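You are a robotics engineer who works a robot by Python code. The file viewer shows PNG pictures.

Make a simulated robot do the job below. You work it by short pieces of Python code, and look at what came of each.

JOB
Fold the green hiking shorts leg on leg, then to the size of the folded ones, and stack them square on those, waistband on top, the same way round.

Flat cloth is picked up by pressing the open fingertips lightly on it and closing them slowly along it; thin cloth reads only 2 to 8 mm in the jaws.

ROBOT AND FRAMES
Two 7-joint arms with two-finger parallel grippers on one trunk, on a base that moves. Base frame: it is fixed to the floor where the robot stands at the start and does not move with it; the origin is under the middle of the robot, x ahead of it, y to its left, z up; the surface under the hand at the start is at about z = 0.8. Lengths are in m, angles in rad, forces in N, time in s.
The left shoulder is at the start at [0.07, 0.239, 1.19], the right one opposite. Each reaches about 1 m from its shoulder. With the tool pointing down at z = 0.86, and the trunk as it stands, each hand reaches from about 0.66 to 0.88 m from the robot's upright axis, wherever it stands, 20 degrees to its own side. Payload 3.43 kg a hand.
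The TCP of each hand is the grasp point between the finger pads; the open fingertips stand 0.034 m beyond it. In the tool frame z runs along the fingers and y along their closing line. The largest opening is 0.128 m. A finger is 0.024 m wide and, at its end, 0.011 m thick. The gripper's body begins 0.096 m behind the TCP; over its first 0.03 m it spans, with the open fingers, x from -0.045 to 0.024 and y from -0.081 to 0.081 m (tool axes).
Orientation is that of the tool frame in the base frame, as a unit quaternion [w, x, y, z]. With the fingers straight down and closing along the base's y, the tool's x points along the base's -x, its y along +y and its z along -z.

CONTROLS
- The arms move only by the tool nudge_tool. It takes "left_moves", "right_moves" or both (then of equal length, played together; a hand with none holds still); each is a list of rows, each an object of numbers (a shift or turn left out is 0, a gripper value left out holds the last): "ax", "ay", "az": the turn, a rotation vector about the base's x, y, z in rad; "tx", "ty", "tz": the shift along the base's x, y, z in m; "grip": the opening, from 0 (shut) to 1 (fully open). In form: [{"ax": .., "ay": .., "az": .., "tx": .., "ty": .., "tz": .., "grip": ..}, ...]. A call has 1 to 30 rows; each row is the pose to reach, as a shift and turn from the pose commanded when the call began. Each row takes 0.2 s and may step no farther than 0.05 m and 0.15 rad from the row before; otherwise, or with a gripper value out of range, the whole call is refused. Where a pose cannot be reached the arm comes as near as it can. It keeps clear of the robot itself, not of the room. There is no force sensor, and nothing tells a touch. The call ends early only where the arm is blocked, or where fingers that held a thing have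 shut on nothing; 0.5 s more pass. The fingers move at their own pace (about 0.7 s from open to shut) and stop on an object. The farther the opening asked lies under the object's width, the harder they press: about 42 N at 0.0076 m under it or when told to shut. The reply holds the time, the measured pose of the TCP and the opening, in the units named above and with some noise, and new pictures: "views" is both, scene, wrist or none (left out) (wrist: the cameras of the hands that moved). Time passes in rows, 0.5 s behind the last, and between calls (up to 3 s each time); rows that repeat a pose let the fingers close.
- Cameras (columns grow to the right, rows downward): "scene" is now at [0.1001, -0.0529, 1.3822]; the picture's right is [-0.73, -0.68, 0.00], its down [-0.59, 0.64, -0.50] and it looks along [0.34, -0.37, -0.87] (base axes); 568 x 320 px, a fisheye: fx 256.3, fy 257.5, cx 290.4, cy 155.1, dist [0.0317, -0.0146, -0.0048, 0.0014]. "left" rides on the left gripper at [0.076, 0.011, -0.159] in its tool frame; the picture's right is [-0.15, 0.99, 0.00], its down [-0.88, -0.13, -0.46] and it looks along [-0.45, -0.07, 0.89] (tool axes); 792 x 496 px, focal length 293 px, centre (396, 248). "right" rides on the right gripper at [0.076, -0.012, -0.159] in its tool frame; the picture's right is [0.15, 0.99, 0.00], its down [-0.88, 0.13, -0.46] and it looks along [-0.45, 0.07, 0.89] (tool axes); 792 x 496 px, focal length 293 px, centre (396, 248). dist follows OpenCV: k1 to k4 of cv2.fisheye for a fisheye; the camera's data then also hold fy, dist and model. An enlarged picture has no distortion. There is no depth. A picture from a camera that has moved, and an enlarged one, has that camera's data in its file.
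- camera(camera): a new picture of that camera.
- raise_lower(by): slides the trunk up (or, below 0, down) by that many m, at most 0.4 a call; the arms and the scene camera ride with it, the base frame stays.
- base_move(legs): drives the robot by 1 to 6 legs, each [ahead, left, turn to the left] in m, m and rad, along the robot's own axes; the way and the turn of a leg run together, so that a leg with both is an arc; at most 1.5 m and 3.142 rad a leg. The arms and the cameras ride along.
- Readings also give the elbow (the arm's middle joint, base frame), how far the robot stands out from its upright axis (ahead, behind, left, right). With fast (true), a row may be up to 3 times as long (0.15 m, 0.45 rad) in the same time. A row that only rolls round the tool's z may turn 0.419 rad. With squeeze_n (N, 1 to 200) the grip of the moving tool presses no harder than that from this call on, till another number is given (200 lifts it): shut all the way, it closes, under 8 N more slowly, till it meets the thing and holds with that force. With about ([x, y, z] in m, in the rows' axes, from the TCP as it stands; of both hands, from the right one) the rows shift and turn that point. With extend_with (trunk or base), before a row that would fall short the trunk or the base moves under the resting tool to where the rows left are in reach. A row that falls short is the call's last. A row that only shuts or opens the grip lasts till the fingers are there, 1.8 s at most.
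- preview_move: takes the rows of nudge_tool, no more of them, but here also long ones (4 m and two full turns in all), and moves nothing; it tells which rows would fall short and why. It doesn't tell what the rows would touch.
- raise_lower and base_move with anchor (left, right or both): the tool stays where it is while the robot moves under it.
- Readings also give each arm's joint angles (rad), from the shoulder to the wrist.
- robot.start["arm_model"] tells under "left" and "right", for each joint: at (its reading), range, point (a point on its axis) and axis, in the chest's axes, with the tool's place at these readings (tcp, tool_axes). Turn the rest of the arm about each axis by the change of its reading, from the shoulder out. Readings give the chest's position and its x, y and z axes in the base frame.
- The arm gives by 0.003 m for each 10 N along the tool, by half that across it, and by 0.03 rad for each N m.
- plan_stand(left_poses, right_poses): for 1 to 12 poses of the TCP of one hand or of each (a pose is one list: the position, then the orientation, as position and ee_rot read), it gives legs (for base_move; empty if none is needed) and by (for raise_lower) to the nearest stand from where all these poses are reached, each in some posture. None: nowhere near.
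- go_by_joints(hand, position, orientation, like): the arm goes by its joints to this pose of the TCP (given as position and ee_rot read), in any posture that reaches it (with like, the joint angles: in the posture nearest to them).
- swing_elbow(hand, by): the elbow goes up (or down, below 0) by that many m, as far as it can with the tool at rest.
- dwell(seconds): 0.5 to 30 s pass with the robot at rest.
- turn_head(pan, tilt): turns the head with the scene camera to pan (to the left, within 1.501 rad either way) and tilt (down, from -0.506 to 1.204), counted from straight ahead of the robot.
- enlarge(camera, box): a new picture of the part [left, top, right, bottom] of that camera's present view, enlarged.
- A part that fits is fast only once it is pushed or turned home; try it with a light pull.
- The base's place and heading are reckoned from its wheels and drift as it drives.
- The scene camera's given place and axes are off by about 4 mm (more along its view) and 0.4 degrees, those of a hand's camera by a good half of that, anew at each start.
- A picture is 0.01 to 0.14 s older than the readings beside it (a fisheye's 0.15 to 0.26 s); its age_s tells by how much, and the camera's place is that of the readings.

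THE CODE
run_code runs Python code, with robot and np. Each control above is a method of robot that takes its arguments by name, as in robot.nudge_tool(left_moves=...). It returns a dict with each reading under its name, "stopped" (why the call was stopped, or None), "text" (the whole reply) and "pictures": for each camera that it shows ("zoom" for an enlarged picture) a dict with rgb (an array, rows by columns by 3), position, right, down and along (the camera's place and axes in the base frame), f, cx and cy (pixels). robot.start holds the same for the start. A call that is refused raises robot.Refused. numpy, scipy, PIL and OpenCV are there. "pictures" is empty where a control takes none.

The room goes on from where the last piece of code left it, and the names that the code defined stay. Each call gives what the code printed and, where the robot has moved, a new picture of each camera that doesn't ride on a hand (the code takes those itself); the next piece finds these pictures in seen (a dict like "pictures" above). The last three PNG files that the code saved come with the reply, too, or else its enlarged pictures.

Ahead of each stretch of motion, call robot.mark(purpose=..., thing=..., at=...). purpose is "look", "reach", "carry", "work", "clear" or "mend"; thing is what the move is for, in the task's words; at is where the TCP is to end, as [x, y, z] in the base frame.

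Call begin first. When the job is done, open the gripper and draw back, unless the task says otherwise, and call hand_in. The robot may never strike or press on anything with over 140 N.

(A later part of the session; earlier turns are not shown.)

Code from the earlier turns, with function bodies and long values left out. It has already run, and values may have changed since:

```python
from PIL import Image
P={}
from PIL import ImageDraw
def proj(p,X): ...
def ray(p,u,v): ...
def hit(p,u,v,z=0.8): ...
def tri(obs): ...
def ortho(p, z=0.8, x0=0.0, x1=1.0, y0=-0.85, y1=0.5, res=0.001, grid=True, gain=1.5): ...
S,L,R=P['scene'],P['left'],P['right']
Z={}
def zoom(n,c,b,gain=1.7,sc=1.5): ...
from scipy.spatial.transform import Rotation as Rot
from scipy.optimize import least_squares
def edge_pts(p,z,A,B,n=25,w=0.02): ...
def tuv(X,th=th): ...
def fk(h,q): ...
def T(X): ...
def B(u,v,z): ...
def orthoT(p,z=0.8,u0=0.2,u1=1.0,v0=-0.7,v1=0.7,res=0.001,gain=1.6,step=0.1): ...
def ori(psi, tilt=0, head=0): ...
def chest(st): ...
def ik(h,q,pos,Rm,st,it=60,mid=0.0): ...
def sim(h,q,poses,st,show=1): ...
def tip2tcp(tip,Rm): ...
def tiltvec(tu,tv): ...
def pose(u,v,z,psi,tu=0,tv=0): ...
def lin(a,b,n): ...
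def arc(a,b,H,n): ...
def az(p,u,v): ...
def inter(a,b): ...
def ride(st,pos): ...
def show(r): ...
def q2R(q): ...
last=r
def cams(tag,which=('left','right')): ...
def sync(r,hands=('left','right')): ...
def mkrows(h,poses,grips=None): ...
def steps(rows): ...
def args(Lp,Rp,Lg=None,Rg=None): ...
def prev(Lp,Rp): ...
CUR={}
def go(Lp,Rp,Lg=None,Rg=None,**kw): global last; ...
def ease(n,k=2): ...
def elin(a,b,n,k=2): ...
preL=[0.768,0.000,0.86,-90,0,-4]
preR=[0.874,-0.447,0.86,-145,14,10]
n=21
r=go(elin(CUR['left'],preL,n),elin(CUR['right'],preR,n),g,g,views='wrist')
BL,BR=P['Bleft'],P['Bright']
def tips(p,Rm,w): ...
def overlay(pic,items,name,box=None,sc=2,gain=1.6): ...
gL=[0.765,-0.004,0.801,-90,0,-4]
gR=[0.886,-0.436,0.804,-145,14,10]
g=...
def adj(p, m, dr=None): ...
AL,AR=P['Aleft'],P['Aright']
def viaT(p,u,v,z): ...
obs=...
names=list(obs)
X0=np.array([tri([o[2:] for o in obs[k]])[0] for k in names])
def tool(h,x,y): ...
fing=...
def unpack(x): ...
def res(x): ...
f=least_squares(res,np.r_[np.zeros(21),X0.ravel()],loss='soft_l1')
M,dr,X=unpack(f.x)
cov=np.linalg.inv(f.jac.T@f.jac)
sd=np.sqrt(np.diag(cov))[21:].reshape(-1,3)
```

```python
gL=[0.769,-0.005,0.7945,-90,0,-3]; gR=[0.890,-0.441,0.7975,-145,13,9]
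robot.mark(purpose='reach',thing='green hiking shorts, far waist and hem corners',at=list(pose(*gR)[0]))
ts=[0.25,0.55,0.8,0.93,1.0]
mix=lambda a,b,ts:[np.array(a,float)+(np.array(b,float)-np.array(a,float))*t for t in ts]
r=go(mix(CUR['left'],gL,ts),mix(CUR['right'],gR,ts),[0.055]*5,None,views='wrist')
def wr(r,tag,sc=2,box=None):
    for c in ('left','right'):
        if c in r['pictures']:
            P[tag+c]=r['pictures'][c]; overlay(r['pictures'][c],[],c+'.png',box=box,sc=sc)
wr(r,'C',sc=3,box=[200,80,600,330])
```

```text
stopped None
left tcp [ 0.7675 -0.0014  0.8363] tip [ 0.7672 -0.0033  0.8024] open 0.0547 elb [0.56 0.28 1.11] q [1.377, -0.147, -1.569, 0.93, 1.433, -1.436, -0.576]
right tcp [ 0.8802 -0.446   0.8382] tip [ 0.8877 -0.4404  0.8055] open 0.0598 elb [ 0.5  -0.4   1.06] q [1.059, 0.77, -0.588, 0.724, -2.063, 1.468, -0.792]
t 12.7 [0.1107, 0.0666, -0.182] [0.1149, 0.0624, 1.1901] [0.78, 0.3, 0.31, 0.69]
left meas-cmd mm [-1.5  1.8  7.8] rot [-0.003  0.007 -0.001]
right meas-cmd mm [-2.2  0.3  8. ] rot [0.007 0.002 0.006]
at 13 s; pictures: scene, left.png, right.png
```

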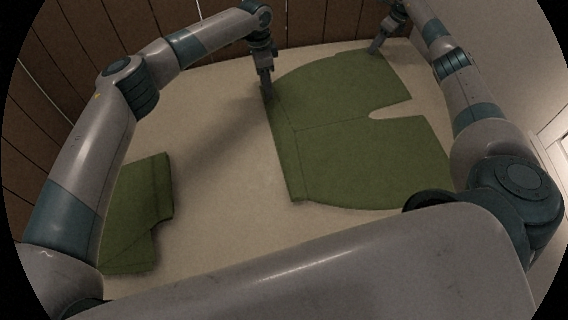

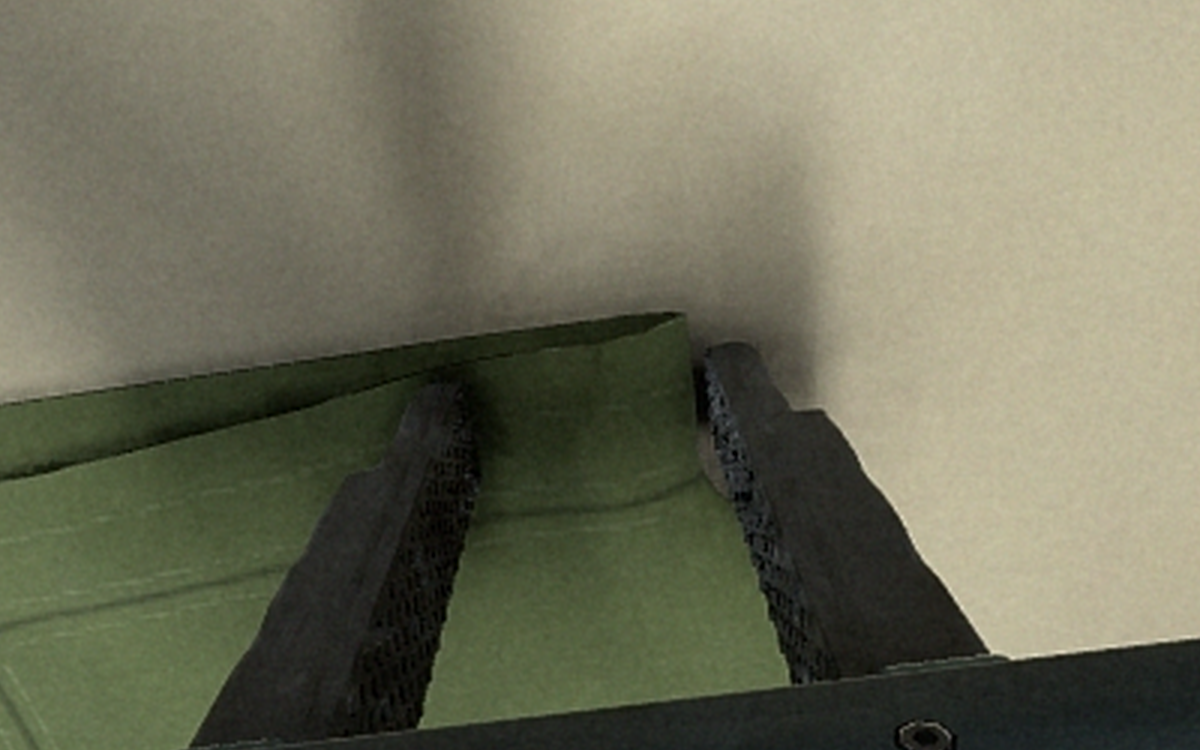

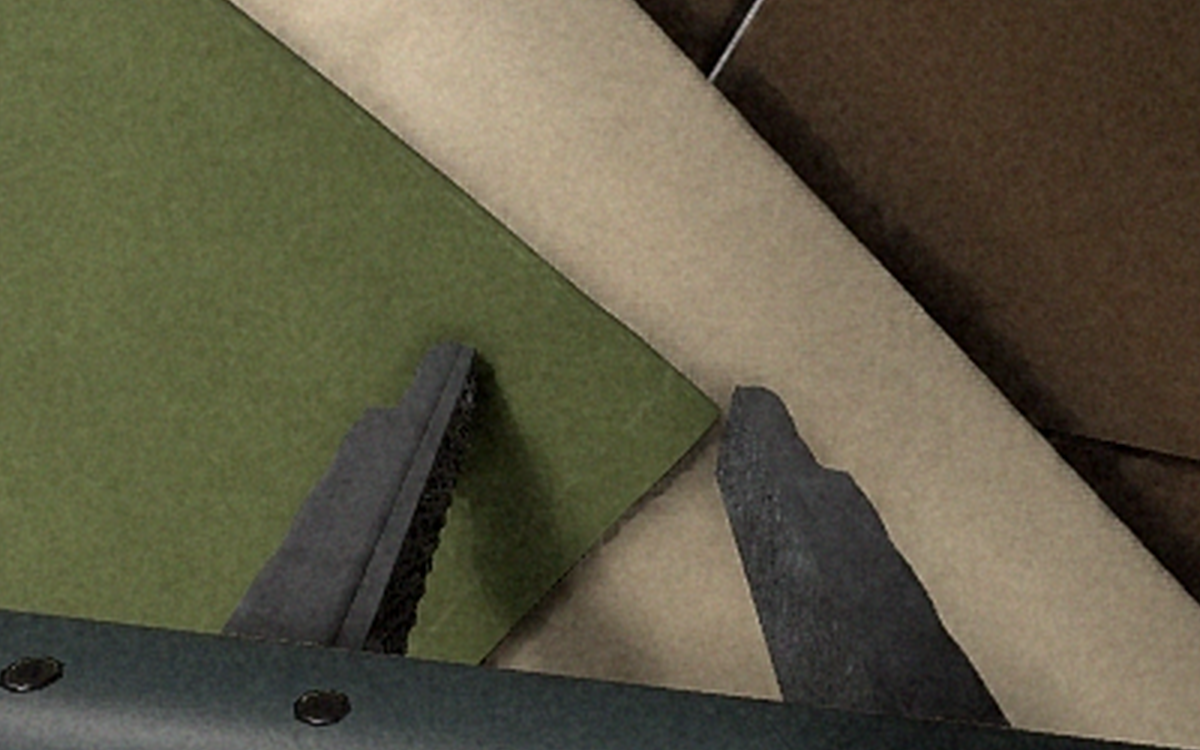

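```python
robot.mark(purpose='work',thing='green hiking shorts: pinch the far corners',at=list(pose(*gR)[0]))
d0=np.array([np.cos(np.radians(-55)),np.sin(np.radians(-55))])
n=9; Lp=[];Rp=[];Lg=[];Rg=[]
for i in range(n+1):
    t=min(1,i/(n-1))
    a=np.array(gL,float); a[2]=0.7992; a[0]-=0.021*t; Lp.append(a); Lg.append(0.055*(1-t))
    b=np.array(gR,float); b[2]=0.8022; b[:2]-=0.023*t*d0; Rp.append(b); Rg.append(0.06*(1-t))
r=go(Lp,Rp,Lg,Rg,views='wrist'); wr(r,'D',sc=3,box=[200,80,600,330])
```

```text
stopped None
left tcp [ 0.7473 -0.0027  0.8371] tip [ 0.7474 -0.0047  0.8032] open 0.0049 elb [0.56 0.3  1.11] q [1.386, -0.103, -1.593, 1.07, 1.433, -1.424, -0.473]
right tcp [ 0.8689 -0.4265  0.8386] tip [ 0.8765 -0.4213  0.8059] open 0.0041 elb [ 0.48 -0.41  1.04] q [0.974, 0.799, -0.545, 0.909, -2.075, 1.504, -0.679]
t 14.9 [0.1107, 0.0666, -0.182] [0.1165, 0.0613, 1.19] [0.77, 0.3, 0.3, 0.67]
left meas-cmd mm [-0.7  0.5  3.9] rot [-0.007 -0.002  0.003]
right meas-cmd mm [-0.2  0.9  3.7] rot [-0.002  0.     0.003]
at 15 s; pictures: scene, left.png, right.png
```

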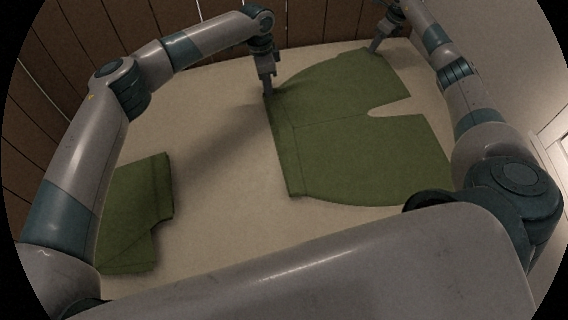

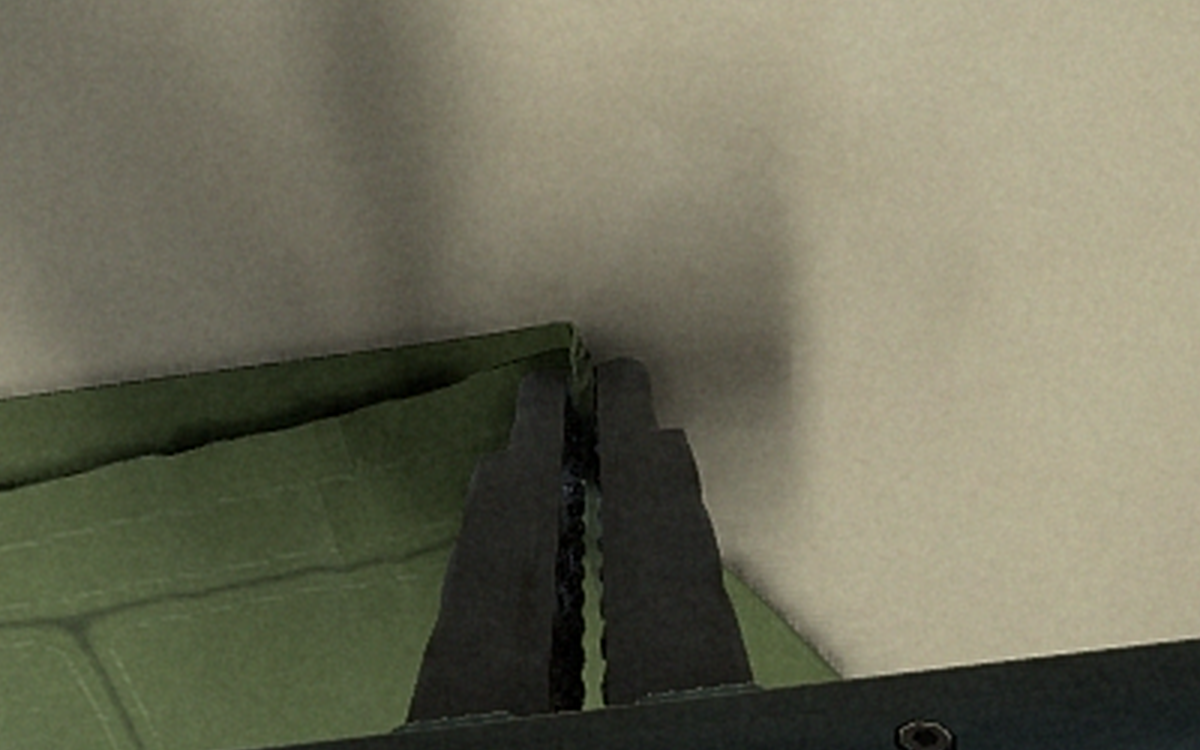

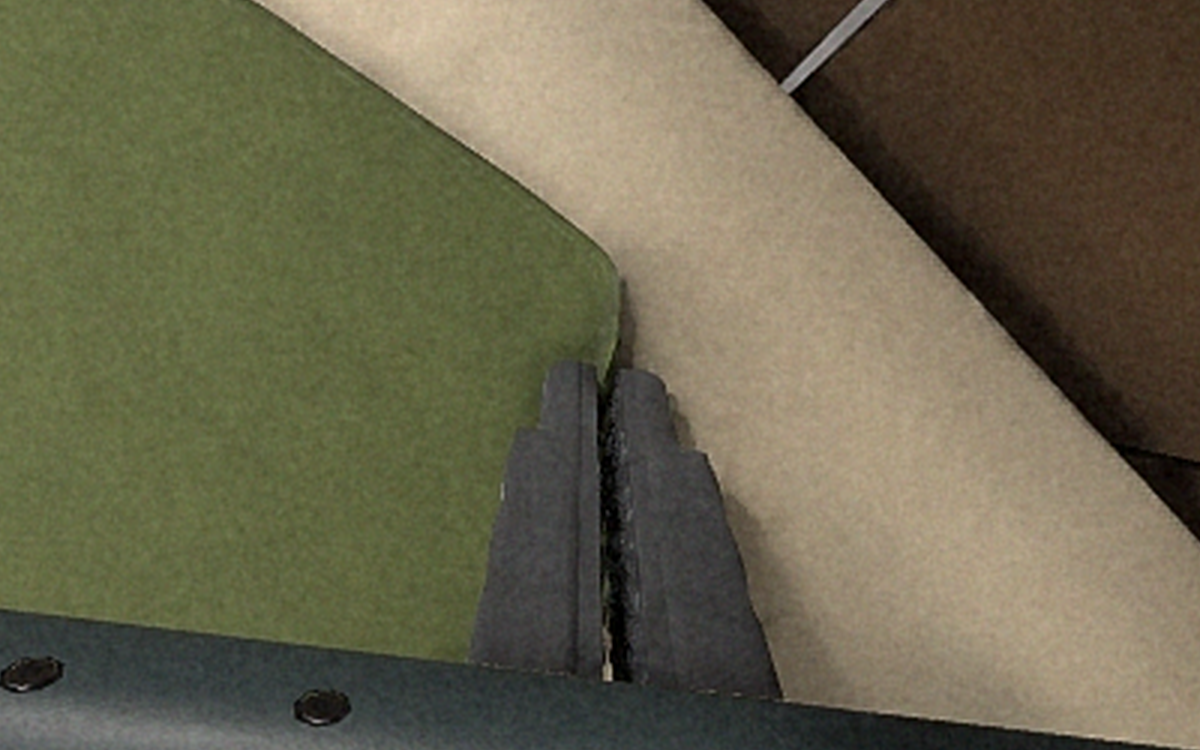

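```python
def scene_o(name='S_o.png',z=0.807,box=[170,20,490,240],**kw):
    rr=robot.enlarge(camera='scene',box=box); p=rr['pictures']['zoom']; Z[name]=p
    orthoT(p,z=z,**kw).save(name); return p
pD=scene_o(v1=0.2,v0=-0.65,res=0.0007,step=0.05,box=[250,30,470,220])
zoom('d1','left',[350,160,440,230],sc=1.2,gain=2.5);zoom('d2','scene',[345,25,405,75],sc=1.5,gain=2)
```

```text
at 15 s; pictures: S_o.png, d1.png, d2.png
```

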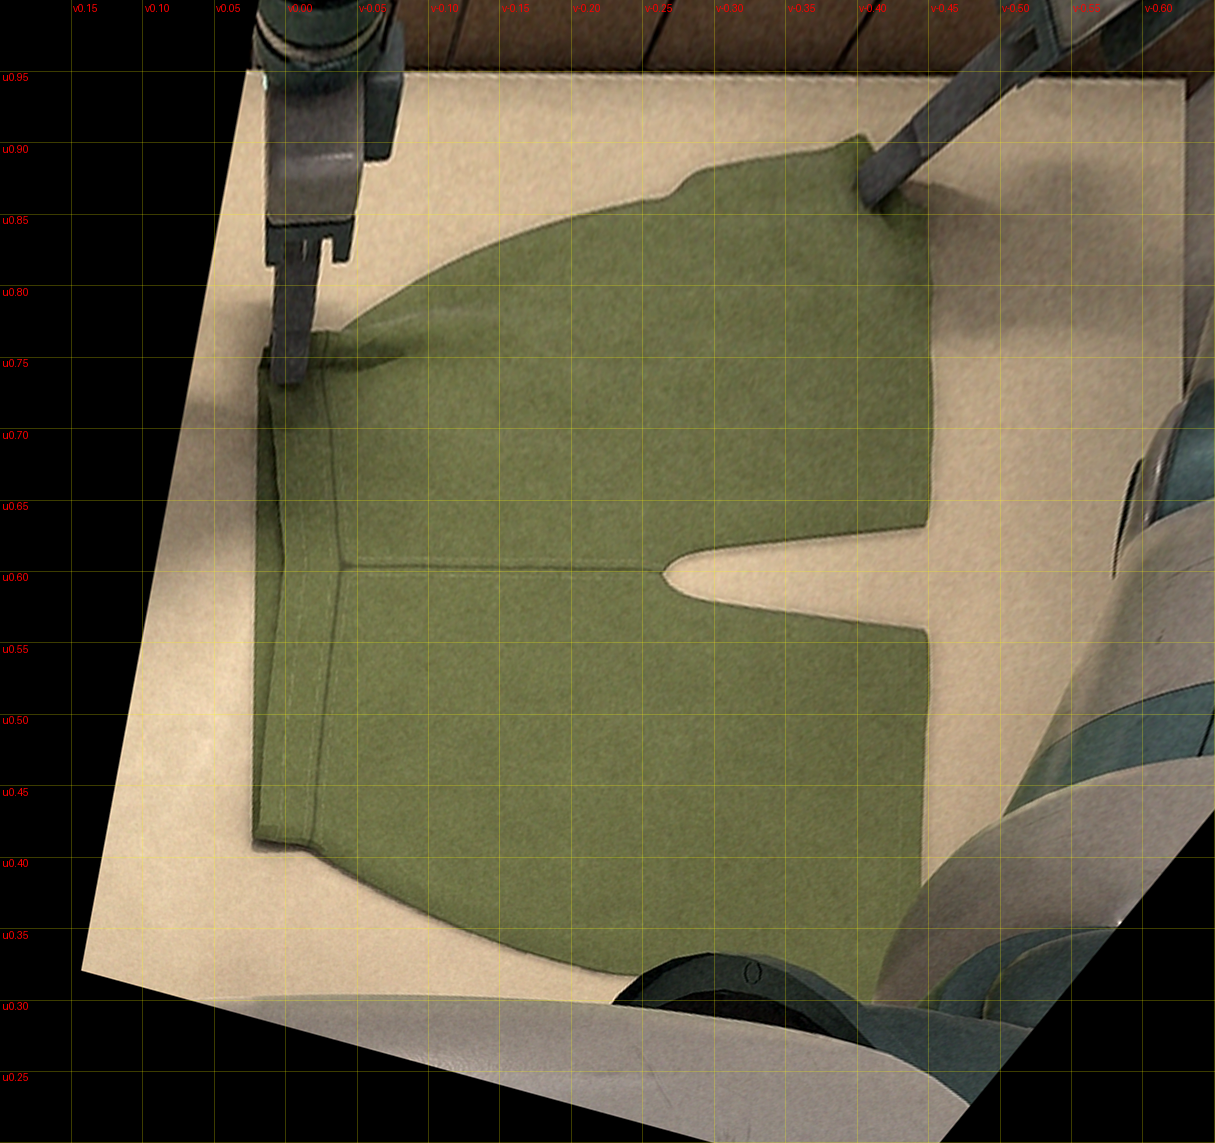

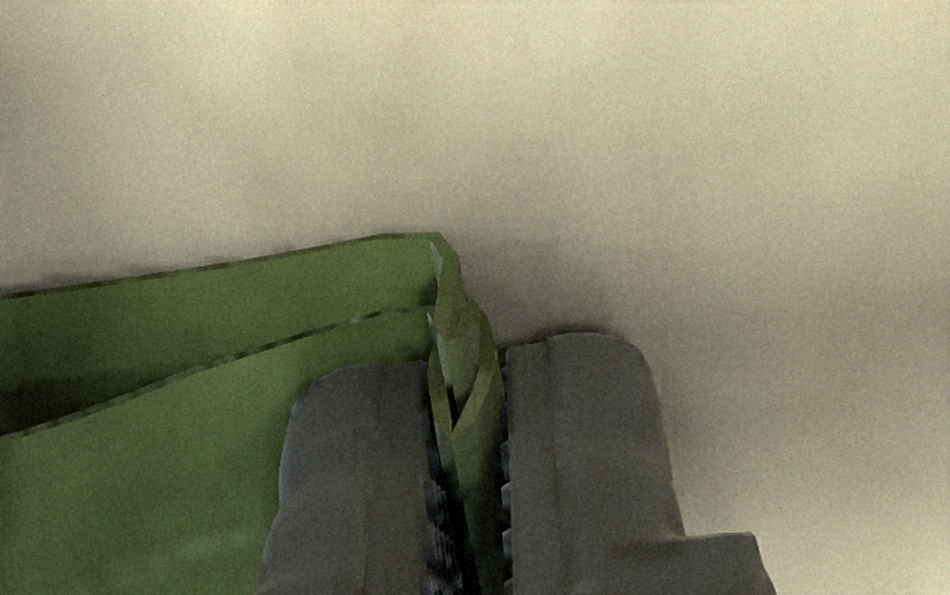

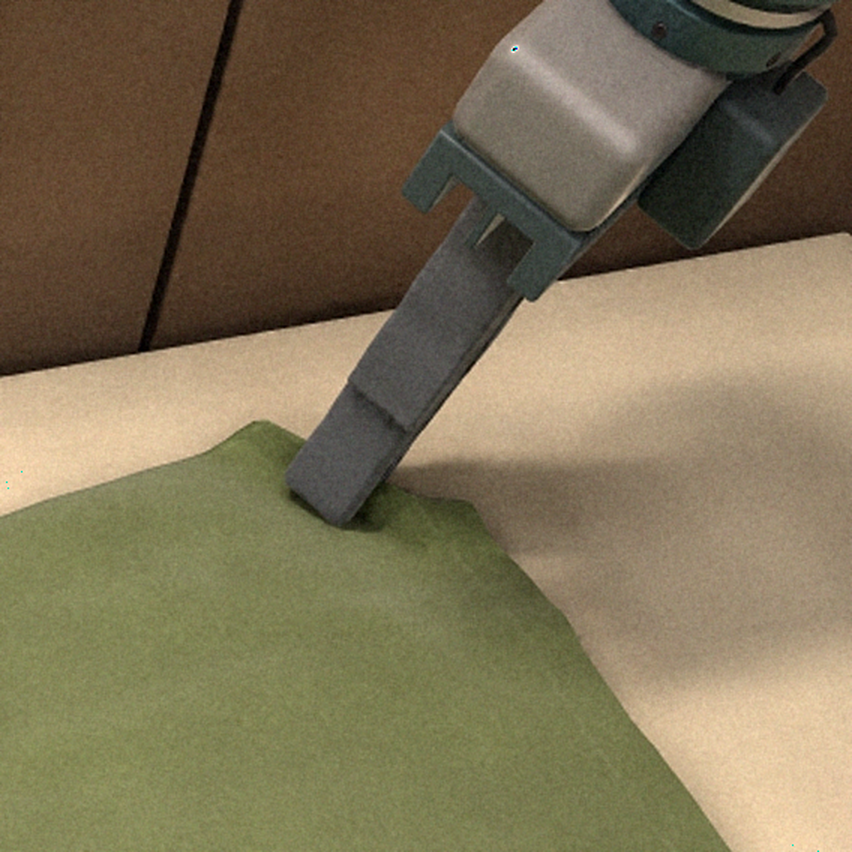

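```python
aL=np.array([0.7475,-0.005,0.803,-90,0,-3]); aR=np.array([0.8765,-0.4215,0.806,-145,13,9])
eL=np.array([0.4565,-0.002,0.822,-90,32,-3]); eR=np.array([0.322,-0.414,0.822,-35,20,24])
def arcp(a,b,H,t):
    s=(1-np.cos(np.pi*t))/2; x=a+(b-a)*t; x[:2]=a[:2]+(b[:2]-a[:2])*s; x[2]+=H*np.sin(np.pi*t)
    x[4:]=a[4:]+(b[4:]-a[4:])*min(1,t/0.8)
    x[0]+=np.sign(b[0]-a[0])*0.0
    return x
ts=0.86*ease(22,2)
Lp=[arcp(aL,eL,0.128,t) for t in ts]; Rp=[arcp(aR,eR,0.255,t) for t in ts]
Lf=Lp+[arcp(aL,eL,0.128,t) for t in (0.9,0.95,1)]; Rf=Rp+[arcp(aR,eR,0.255,t) for t in (0.9,0.95,1)]
prev(Lf,Rf)
stA=(0.1107,0.0666,-0.182,0)
o=sim('right',last['right_joint angles'],[pose(*x) for x in Rf],stA,3)
print([round(np.linalg.norm(a[:3]-b[:3]),3) for a,b in zip(Lf,Rf)])
```

```text
{'left_moves': (25, (np.float64(0.021), np.float64(0.03))), 'right_moves': (25, (np.float64(0.039), np.float64(0.097)))}
every row is in reach
0 tcp [ 0.869 -0.427  0.85 ] err 0.000 q [ 1.01  0.79 -0.55  0.86 -2.07  1.51 -0.73] elb [ 0.48 -0.41  1.05] wr [ 0.82 -0.46  1.08]
3 tcp [ 0.846 -0.428  0.941] err 0.000 q [ 1.05  0.89 -0.52  1.05 -1.99  1.66 -0.85] elb [ 0.47 -0.44  1.07] wr [ 0.79 -0.47  1.17]
6 tcp [ 0.781 -0.428  1.027] err 0.000 q [ 1.01  1.04 -0.44  1.33 -1.82  1.79 -0.93] elb [ 0.42 -0.48  1.09] wr [ 0.72 -0.48  1.25]
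9 tcp [ 0.686 -0.428  1.083] err 0.000 q [ 0.84  1.27 -0.29  1.63 -1.57  1.79 -1.02] elb [ 0.34 -0.53  1.12] wr [ 0.62 -0.49  1.3 ]
12 tcp [ 0.575 -0.428  1.1  ] err 0.000 q [ 0.63  1.87 -0.54  1.9  -1.05  1.22 -1.39] elb [ 0.17 -0.56  1.3 ] wr [ 0.51 -0.5   1.31]
15 tcp [ 0.467 -0.428  1.075] err 0.000 q [ 0.93  2.13 -1.    2.12 -0.93  1.06 -1.83] elb [ 0.06 -0.53  1.33] wr [ 0.39 -0.51  1.28]
18 tcp [ 0.378 -0.428  1.014] err 0.000 q [ 1.15  2.3  -1.38  2.24 -0.95  0.98 -2.27] elb [-0.03 -0.5   1.3 ] wr [ 0.3  -0.52  1.22]
21 tcp [ 0.337 -0.428  0.957] err 0.000 q [ 1.25  2.35 -1.62  2.27 -1.04  0.92 -2.53] elb [-0.06 -0.49  1.28] wr [ 0.26 -0.52  1.16]
24 tcp [ 0.311 -0.428  0.851] err 0.000 q [ 1.39  2.32 -1.99  2.21 -1.23  0.78 -2.88] elb [-0.06 -0.5   1.22] wr [ 0.23 -0.52  1.05]
[np.float64(0.436), np.float64(0.436), np.float64(0.436), np.float64(0.436), np.float64(0.436), np.float64(0.436), np.float64(0.435), np.float64(0.435), np.float64(0.435), np.float64(0.434), np.float64(0.434), np.float64(0.434), np.float64(0.434), np.float64(0.433), np.float64(0.433), np.float64(0.433), np.float64(0.433), np.float64(0.433), np.float64(0.433), np.float64(0.433), np.float64(0.433), np.float64(0.433), np.float64(0.433), np.float64(0.433), np.float64(0.433)]
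at 15 s; pictures: scene
```

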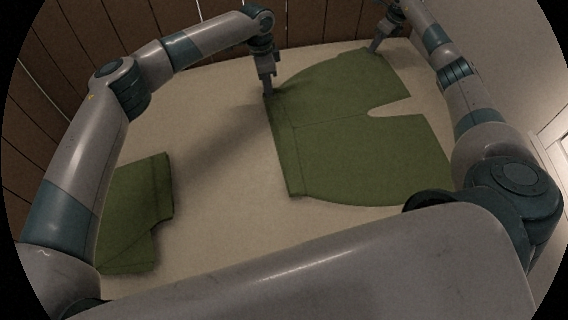

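```python
eR=np.array([0.322,-0.414,0.822,-45,20,22])
ts=0.76*ease(20,2)
Lp=[arcp(aL,eL,0.128,t) for t in ts]; Rp=[arcp(aR,eR,0.255,t) for t in ts]
robot.mark(purpose='work',thing='green hiking shorts: fold leg on leg',at=list(pose(*eR)[0]))
r=go(Lp,Rp,views='wrist'); wr(r,'E',sc=1.6)
zoom('e3','scene',[240,20,500,240],sc=2)
```

```text
stopped None
left tcp [4.773e-01 3.000e-04 9.354e-01] tip [ 0.4943 -0.0016  0.906 ] open 0.0049 elb [0.57 0.27 1.2 ] q [1.623, -0.157, -1.758, 2.274, 1.07, -1.721, 0.784]
right tcp [ 0.3849 -0.4254  1.0237] tip [ 0.3961 -0.4133  0.994 ] open 0.0039 elb [-0.03 -0.5   1.3 ] q [1.182, 2.299, -1.325, 2.278, -1.011, 1.016, -2.007]
t 19.8 [0.1107, 0.0666, -0.182] [0.1141, 0.0611, 1.1883] [0.57, 0.3, 0.3, 0.68]
left meas-cmd mm [-1.4  1.   1.1] rot [-0.005  0.007 -0.003]
right meas-cmd mm [-1.1  1.7  1.2] rot [ 0.     0.001 -0.003]
at 20 s; pictures: scene, left.png, right.png, e3.png
```

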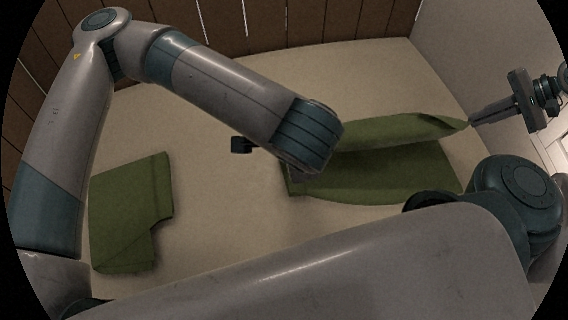

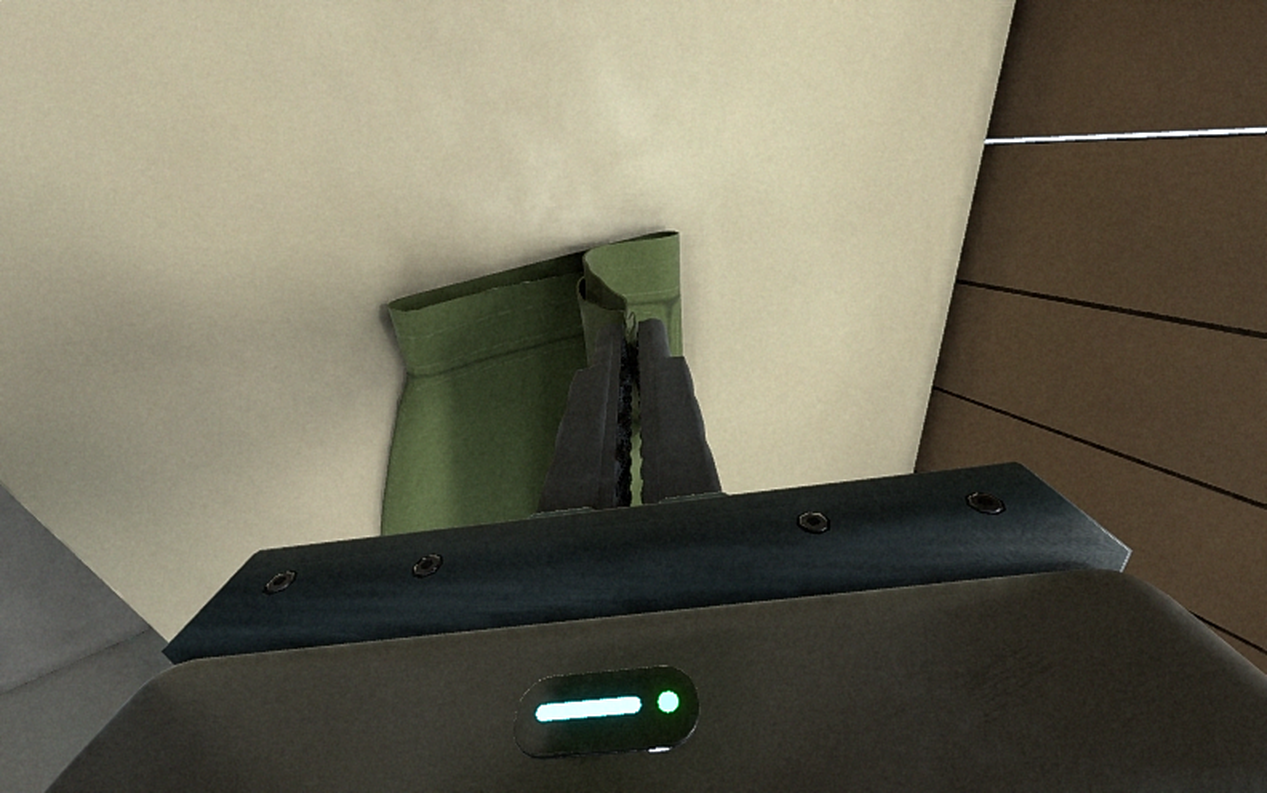

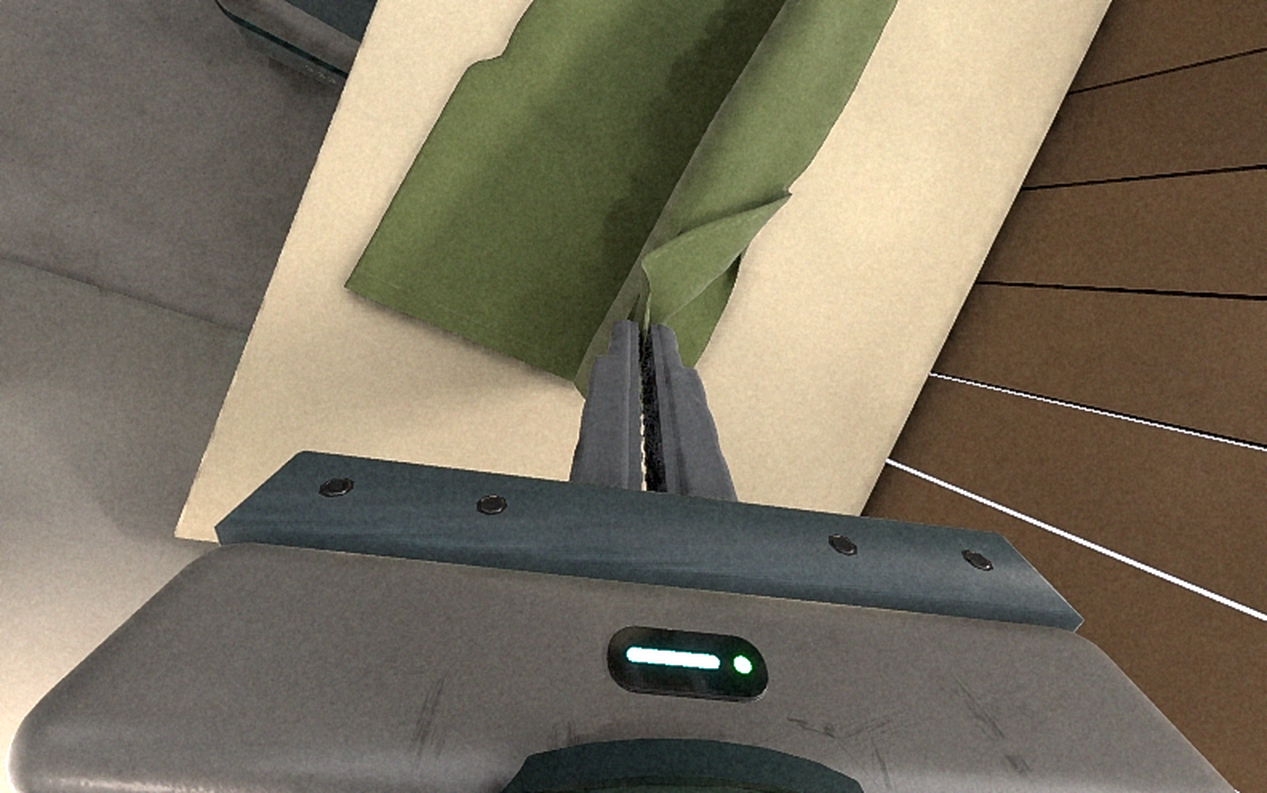

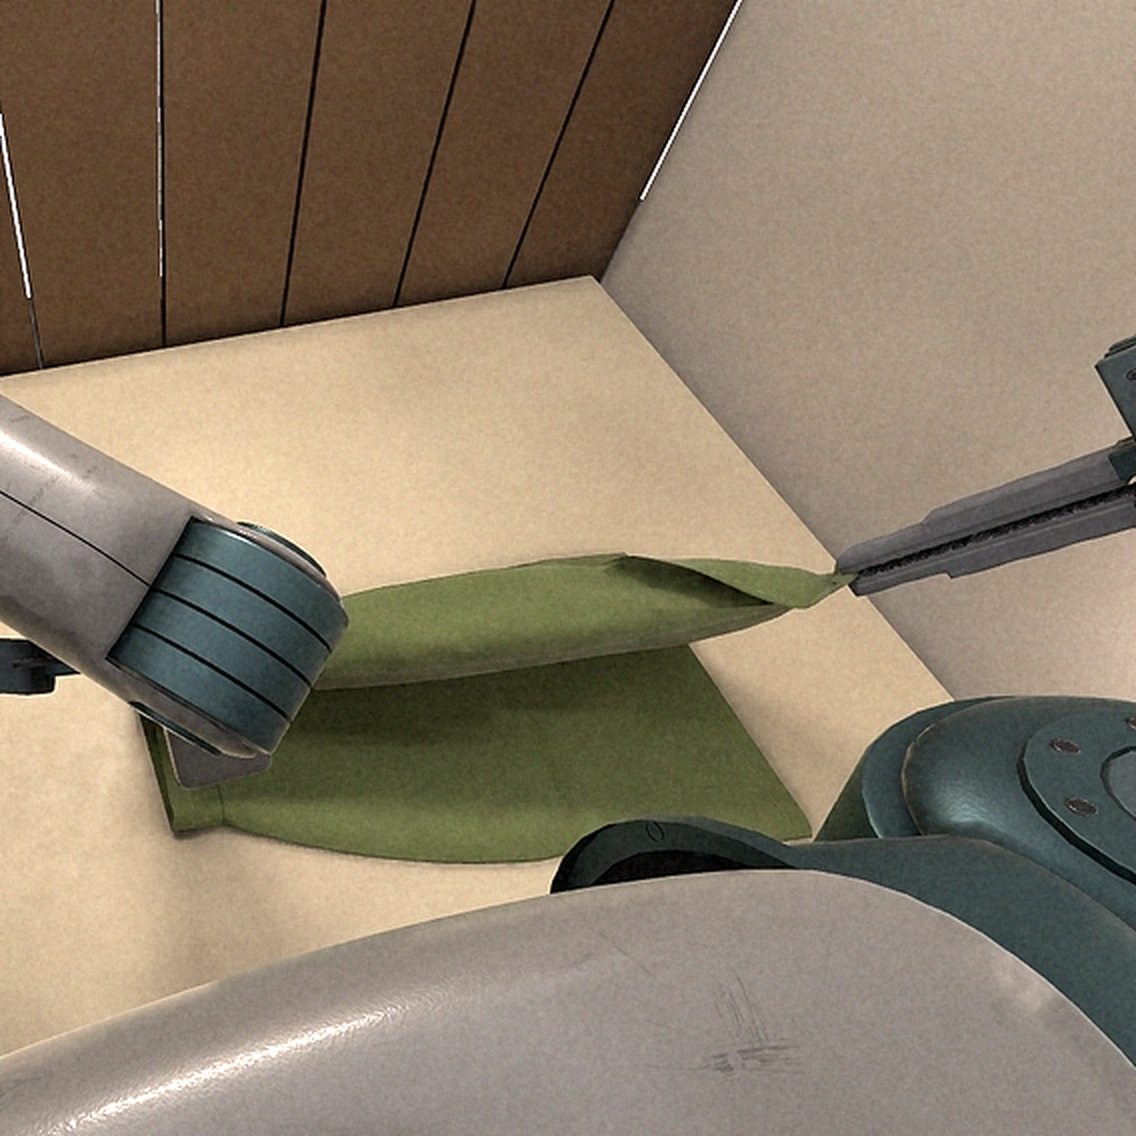

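```python
def cal(p,c): return adj(p,M[c])
f1=zoom('f1','right',[330,60,560,260],sc=1.6,gain=1.8); f2=zoom('f2','scene',[390,95,480,150],sc=2.2); f3=zoom('f3','left',[320,130,470,240],sc=1.6,gain=2.2)
ER,EL=P['Eright'],P['Eleft']
print('flap tip',tri([(ER,791/1.6,193/1.6),(Z['e3'],626/2,556/2)]), T(tri([(ER,791/1.6,193/1.6),(Z['e3'],626/2,556/2)])[0]))
print('near hem corner',T(hit(cal(ER,'R'),346/1.6,287/1.6,0.808)),'near waist',T(hit(cal(EL,'L'),388/1.6,303/1.6,0.81)))
```

```text
flap tip (array([ 0.36484679, -0.40974467,  0.96906591]), [array([-0.8, -0.4]), array([ 0. , -0.6])]) [ 0.46003625 -0.29894902  0.96906591]
near hem corner [ 0.28231791 -0.45166304  0.808     ] near waist [0.41065371 0.02158583 0.81      ]
at 20 s; pictures: f1.png, f2.png, f3.png
```

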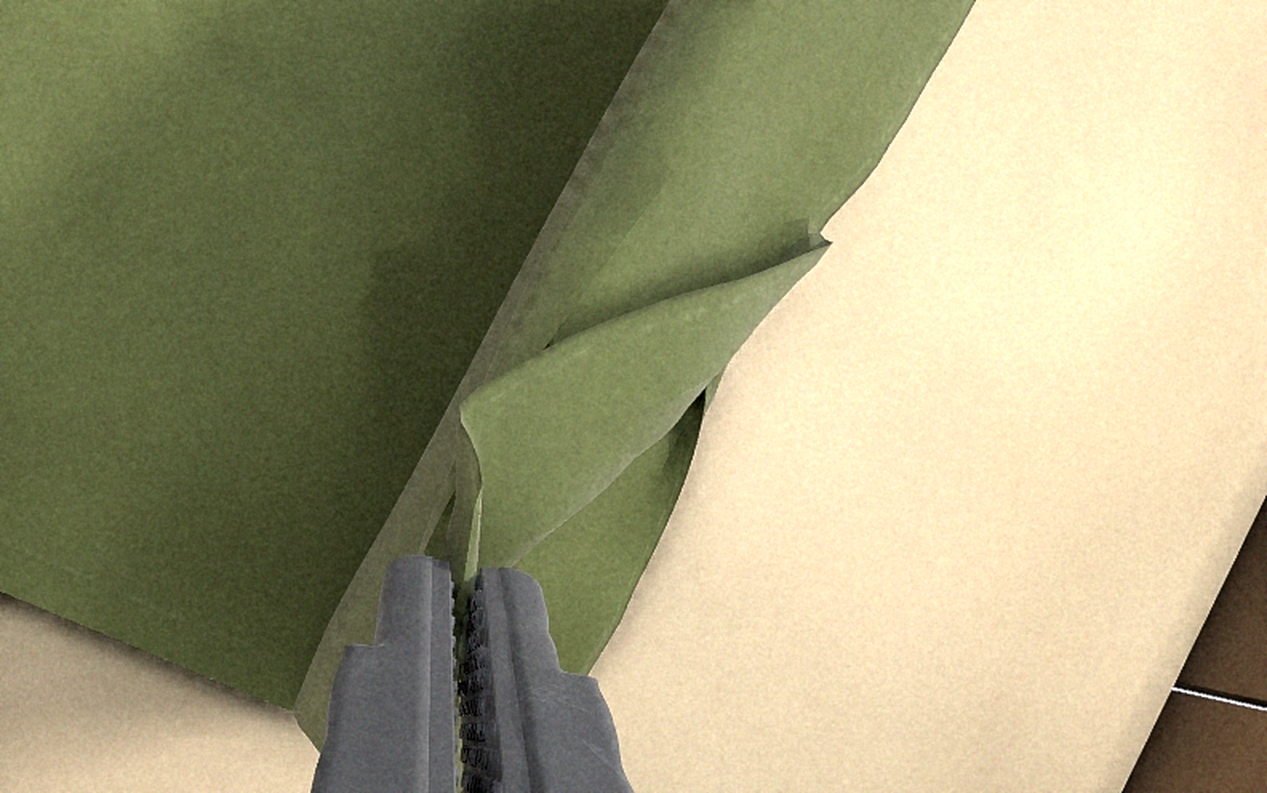

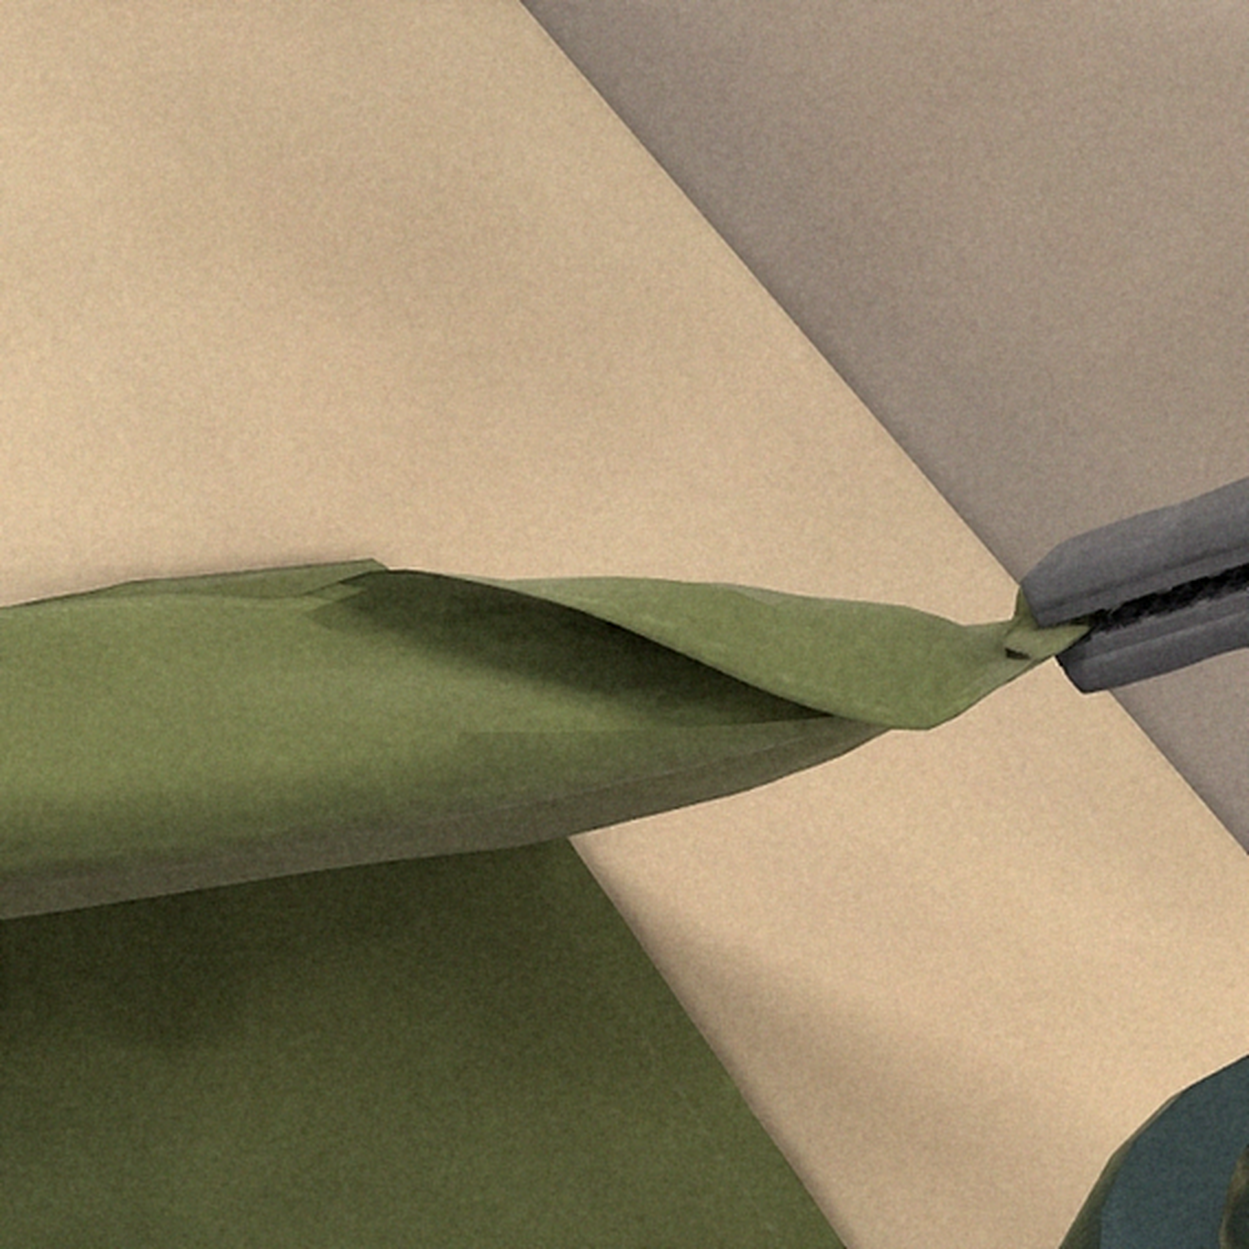

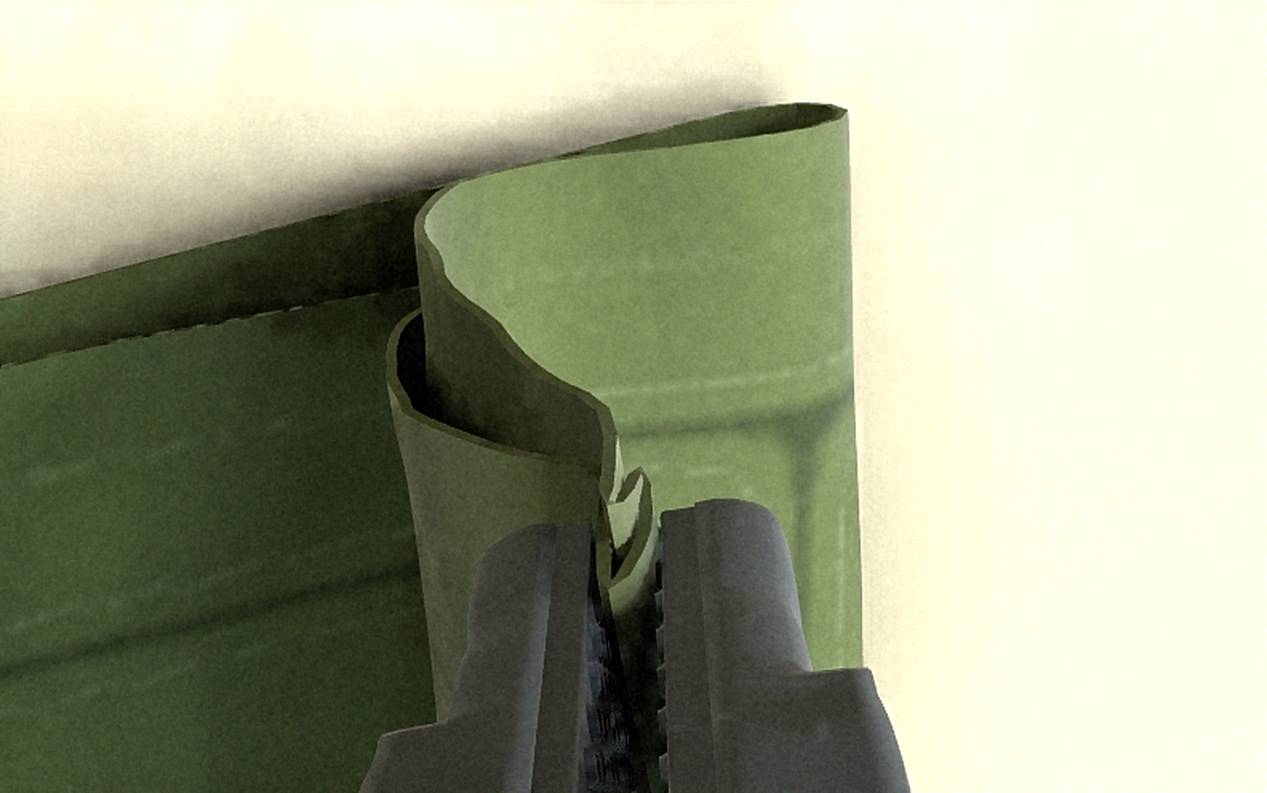

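```python
def finish(cur,a,e,H,n=7):
    out=[]
    for k in ease(n,2):
        t=0.76+0.24*k; x=arcp(a,e,H,t); x0=arcp(a,e,H,0.76)
        x+=(cur-x0)*(1-k); out.append(x)
    return out
for tl,tr in ((45,(34,25)),(40,(30,25))):
    eL=np.array([0.457,-0.001,0.826,-90,tl,-5]); eR=np.array([0.318,-0.410,0.826,-42,*tr])
    Lp=finish(CUR['left'],aL,eL,0.128); Rp=finish(CUR['right'],aR,eR,0.255)
    rL=eL+[-0.04,0,0.06,0,-5,0]; rR=eR+[-0.035,-0.03,0.06,0,-5,-5]
    prev(Lp+[rL],Rp+[rR])
    o=sim('right',last['right_joint angles'],[pose(*x) for x in Rp+[rR]],stA,3)
    o=sim('left',last['left_joint angles'],[pose(*x) for x in Lp+[rL]],stA,3)
```

```text
{'left_moves': (8, (np.float64(0.073), np.float64(0.087))), 'right_moves': (8, (np.float64(0.076), np.float64(0.125)))}
left hand would fall short: row 5, 6, 7, 8 (row 5: the arm would meet the robot's body; short by 0.01 m and 0.017 rad; the last pose is in reach with the trunk moved by 0.2 m; with extend_with the robot looks for a place from which the rows are in reach)
right hand would fall short: row 8 (row 8: joint 2, 7 at its end (1 is at the shoulder); short by 0.011 m and 0.017 rad; another posture of the arm reaches the last pose; with extend_with the robot looks for a place from which the rows are in reach)
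0 tcp [ 0.376 -0.427  1.013] err 0.000 q [ 1.22  2.31 -1.4   2.27 -1.02  0.99 -2.09] elb [-0.04 -0.5   1.29] wr [ 0.29 -0.51  1.22]
3 tcp [ 0.316 -0.425  0.926] err 0.000 q [ 1.47  2.47 -1.82  2.29 -1.13  0.88 -2.6 ] elb [-0.11 -0.46  1.21] wr [ 0.21 -0.52  1.11]
6 tcp [ 0.3   -0.424  0.851] err 0.000 q [ 1.66  2.55 -2.09  2.2  -1.2   0.84 -2.97] elb [-0.13 -0.43  1.14] wr [ 0.17 -0.52  1.03]
7 tcp [ 0.267 -0.451  0.914] err 0.000 q [ 1.37  2.57 -1.87  2.25 -1.07  0.82 -3.  ] elb [-0.14 -0.43  1.25] wr [ 0.16 -0.53  1.11]
0 tcp [ 0.473 -0.001  0.93 ] err 0.000 q [ 1.61 -0.18 -1.79  2.27  1.03 -1.74  0.81] elb [0.56 0.26 1.2 ] wr [0.35 0.01 1.13]
3 tcp [0.442 0.001 0.887] err 0.000 q [ 1.54 -0.31 -1.98  2.32  0.85 -1.87  1.02] elb [0.55 0.21 1.17] wr [0.29 0.02 1.07]
6 tcp [0.433 0.002 0.85 ] err 0.000 q [ 1.47 -0.38 -2.13  2.29  0.72 -1.92  1.11] elb [0.54 0.19 1.14] wr [0.27 0.02 1.02]
7 tcp [0.395 0.002 0.912] err 0.000 q [ 1.52 -0.4  -1.91  2.4   0.94 -2.01  1.12] elb [0.54 0.18 1.16] wr [0.24 0.02 1.09]
{'left_moves': (8, (np.float64(0.072), np.float64(0.087))), 'right_moves': (8, (np.float64(0.076), np.float64(0.125)))}
left hand would fall short: row 8 (row 8: the arm would meet the robot's body; short by 0.068 m and 0.07 rad; the last pose is in reach with the trunk moved by 0.2 m; with extend_with the robot looks for a place from which the rows are in reach)
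0 tcp [ 0.376 -0.427  1.013] err 0.000 q [ 1.22  2.31 -1.39  2.27 -1.02  1.   -2.08] elb [-0.04 -0.5   1.29] wr [ 0.29 -0.51  1.22]
3 tcp [ 0.317 -0.425  0.926] err 0.000 q [ 1.43  2.44 -1.8   2.28 -1.13  0.89 -2.57] elb [-0.1  -0.46  1.22] wr [ 0.22 -0.52  1.12]
6 tcp [ 0.302 -0.424  0.852] err 0.000 q [ 1.6   2.49 -2.07  2.21 -1.22  0.83 -2.91] elb [-0.12 -0.45  1.16] wr [ 0.19 -0.52  1.04]
7 tcp [ 0.269 -0.451  0.915] err 0.000 q [ 1.45  2.55 -1.83  2.25 -1.17  0.95 -2.87] elb [-0.13 -0.43  1.22] wr [ 0.17 -0.53  1.11]
0 tcp [ 0.473 -0.     0.93 ] err 0.000 q [ 1.61 -0.18 -1.79  2.26  1.04 -1.73  0.8 ] elb [0.56 0.27 1.2 ] wr [0.35 0.01 1.13]
3 tcp [0.443 0.001 0.888] err 0.000 q [ 1.54 -0.28 -1.94  2.31  0.88 -1.82  0.98] elb [0.55 0.22 1.17] wr [0.3  0.02 1.08]
6 tcp [0.435 0.002 0.852] err 0.000 q [ 1.48 -0.33 -2.07  2.3   0.76 -1.85  1.05] elb [0.54 0.21 1.14] wr [0.28 0.02 1.03]
7 tcp [0.398 0.002 0.914] err 0.000 q [ 1.52 -0.34 -1.85  2.4   0.98 -1.93  1.06] elb [0.54 0.2  1.16] wr [0.26 0.02 1.11]
at 20 s; pictures: scene
```

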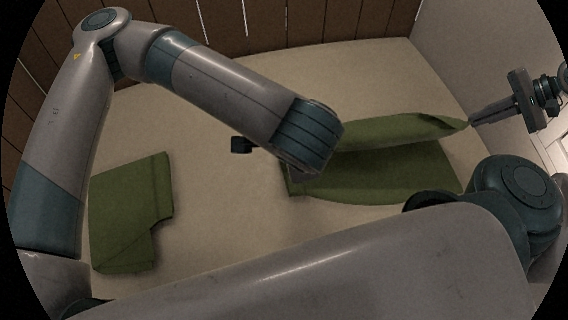

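```python
eL=np.array([0.457,-0.001,0.827,-90,38,-5]); eR=np.array([0.318,-0.410,0.827,-43,30,24])
Lp=finish(CUR['left'],aL,eL,0.128); Rp=finish(CUR['right'],aR,eR,0.255)
robot.mark(purpose='work',thing='green hiking shorts: fold leg on leg',at=list(pose(*eR)[0]))
r=go(Lp,Rp,views='wrist'); wr(r,'F',sc=1.6)
zoom('e3','scene',[240,80,500,240],sc=2)
```

```text
stopped None
left tcp [0.4339 0.003  0.8552] tip [4.546e-01 3.000e-04 8.284e-01] open 0.0049 elb [0.55 0.22 1.14] q [1.482, -0.3, -2.037, 2.32, 0.789, -1.84, 1.028]
right tcp [ 0.3003 -0.4225  0.8551] tip [ 0.3169 -0.4093  0.8285] open 0.0039 elb [-0.12 -0.44  1.17] q [1.585, 2.51, -2.054, 2.244, -1.237, 0.815, -2.869]
t 22.7 [0.1107, 0.0666, -0.182] [0.1132, 0.0614, 1.1883] [0.54, 0.34, 0.31, 0.68]
left meas-cmd mm [-2.2  1.2  1.5] rot [ 0.002  0.006 -0.001]
right meas-cmd mm [-1.2  0.7  1.5] rot [ 0.002 -0.002 -0.001]
at 23 s; pictures: scene, left.png, right.png, e3.png
```

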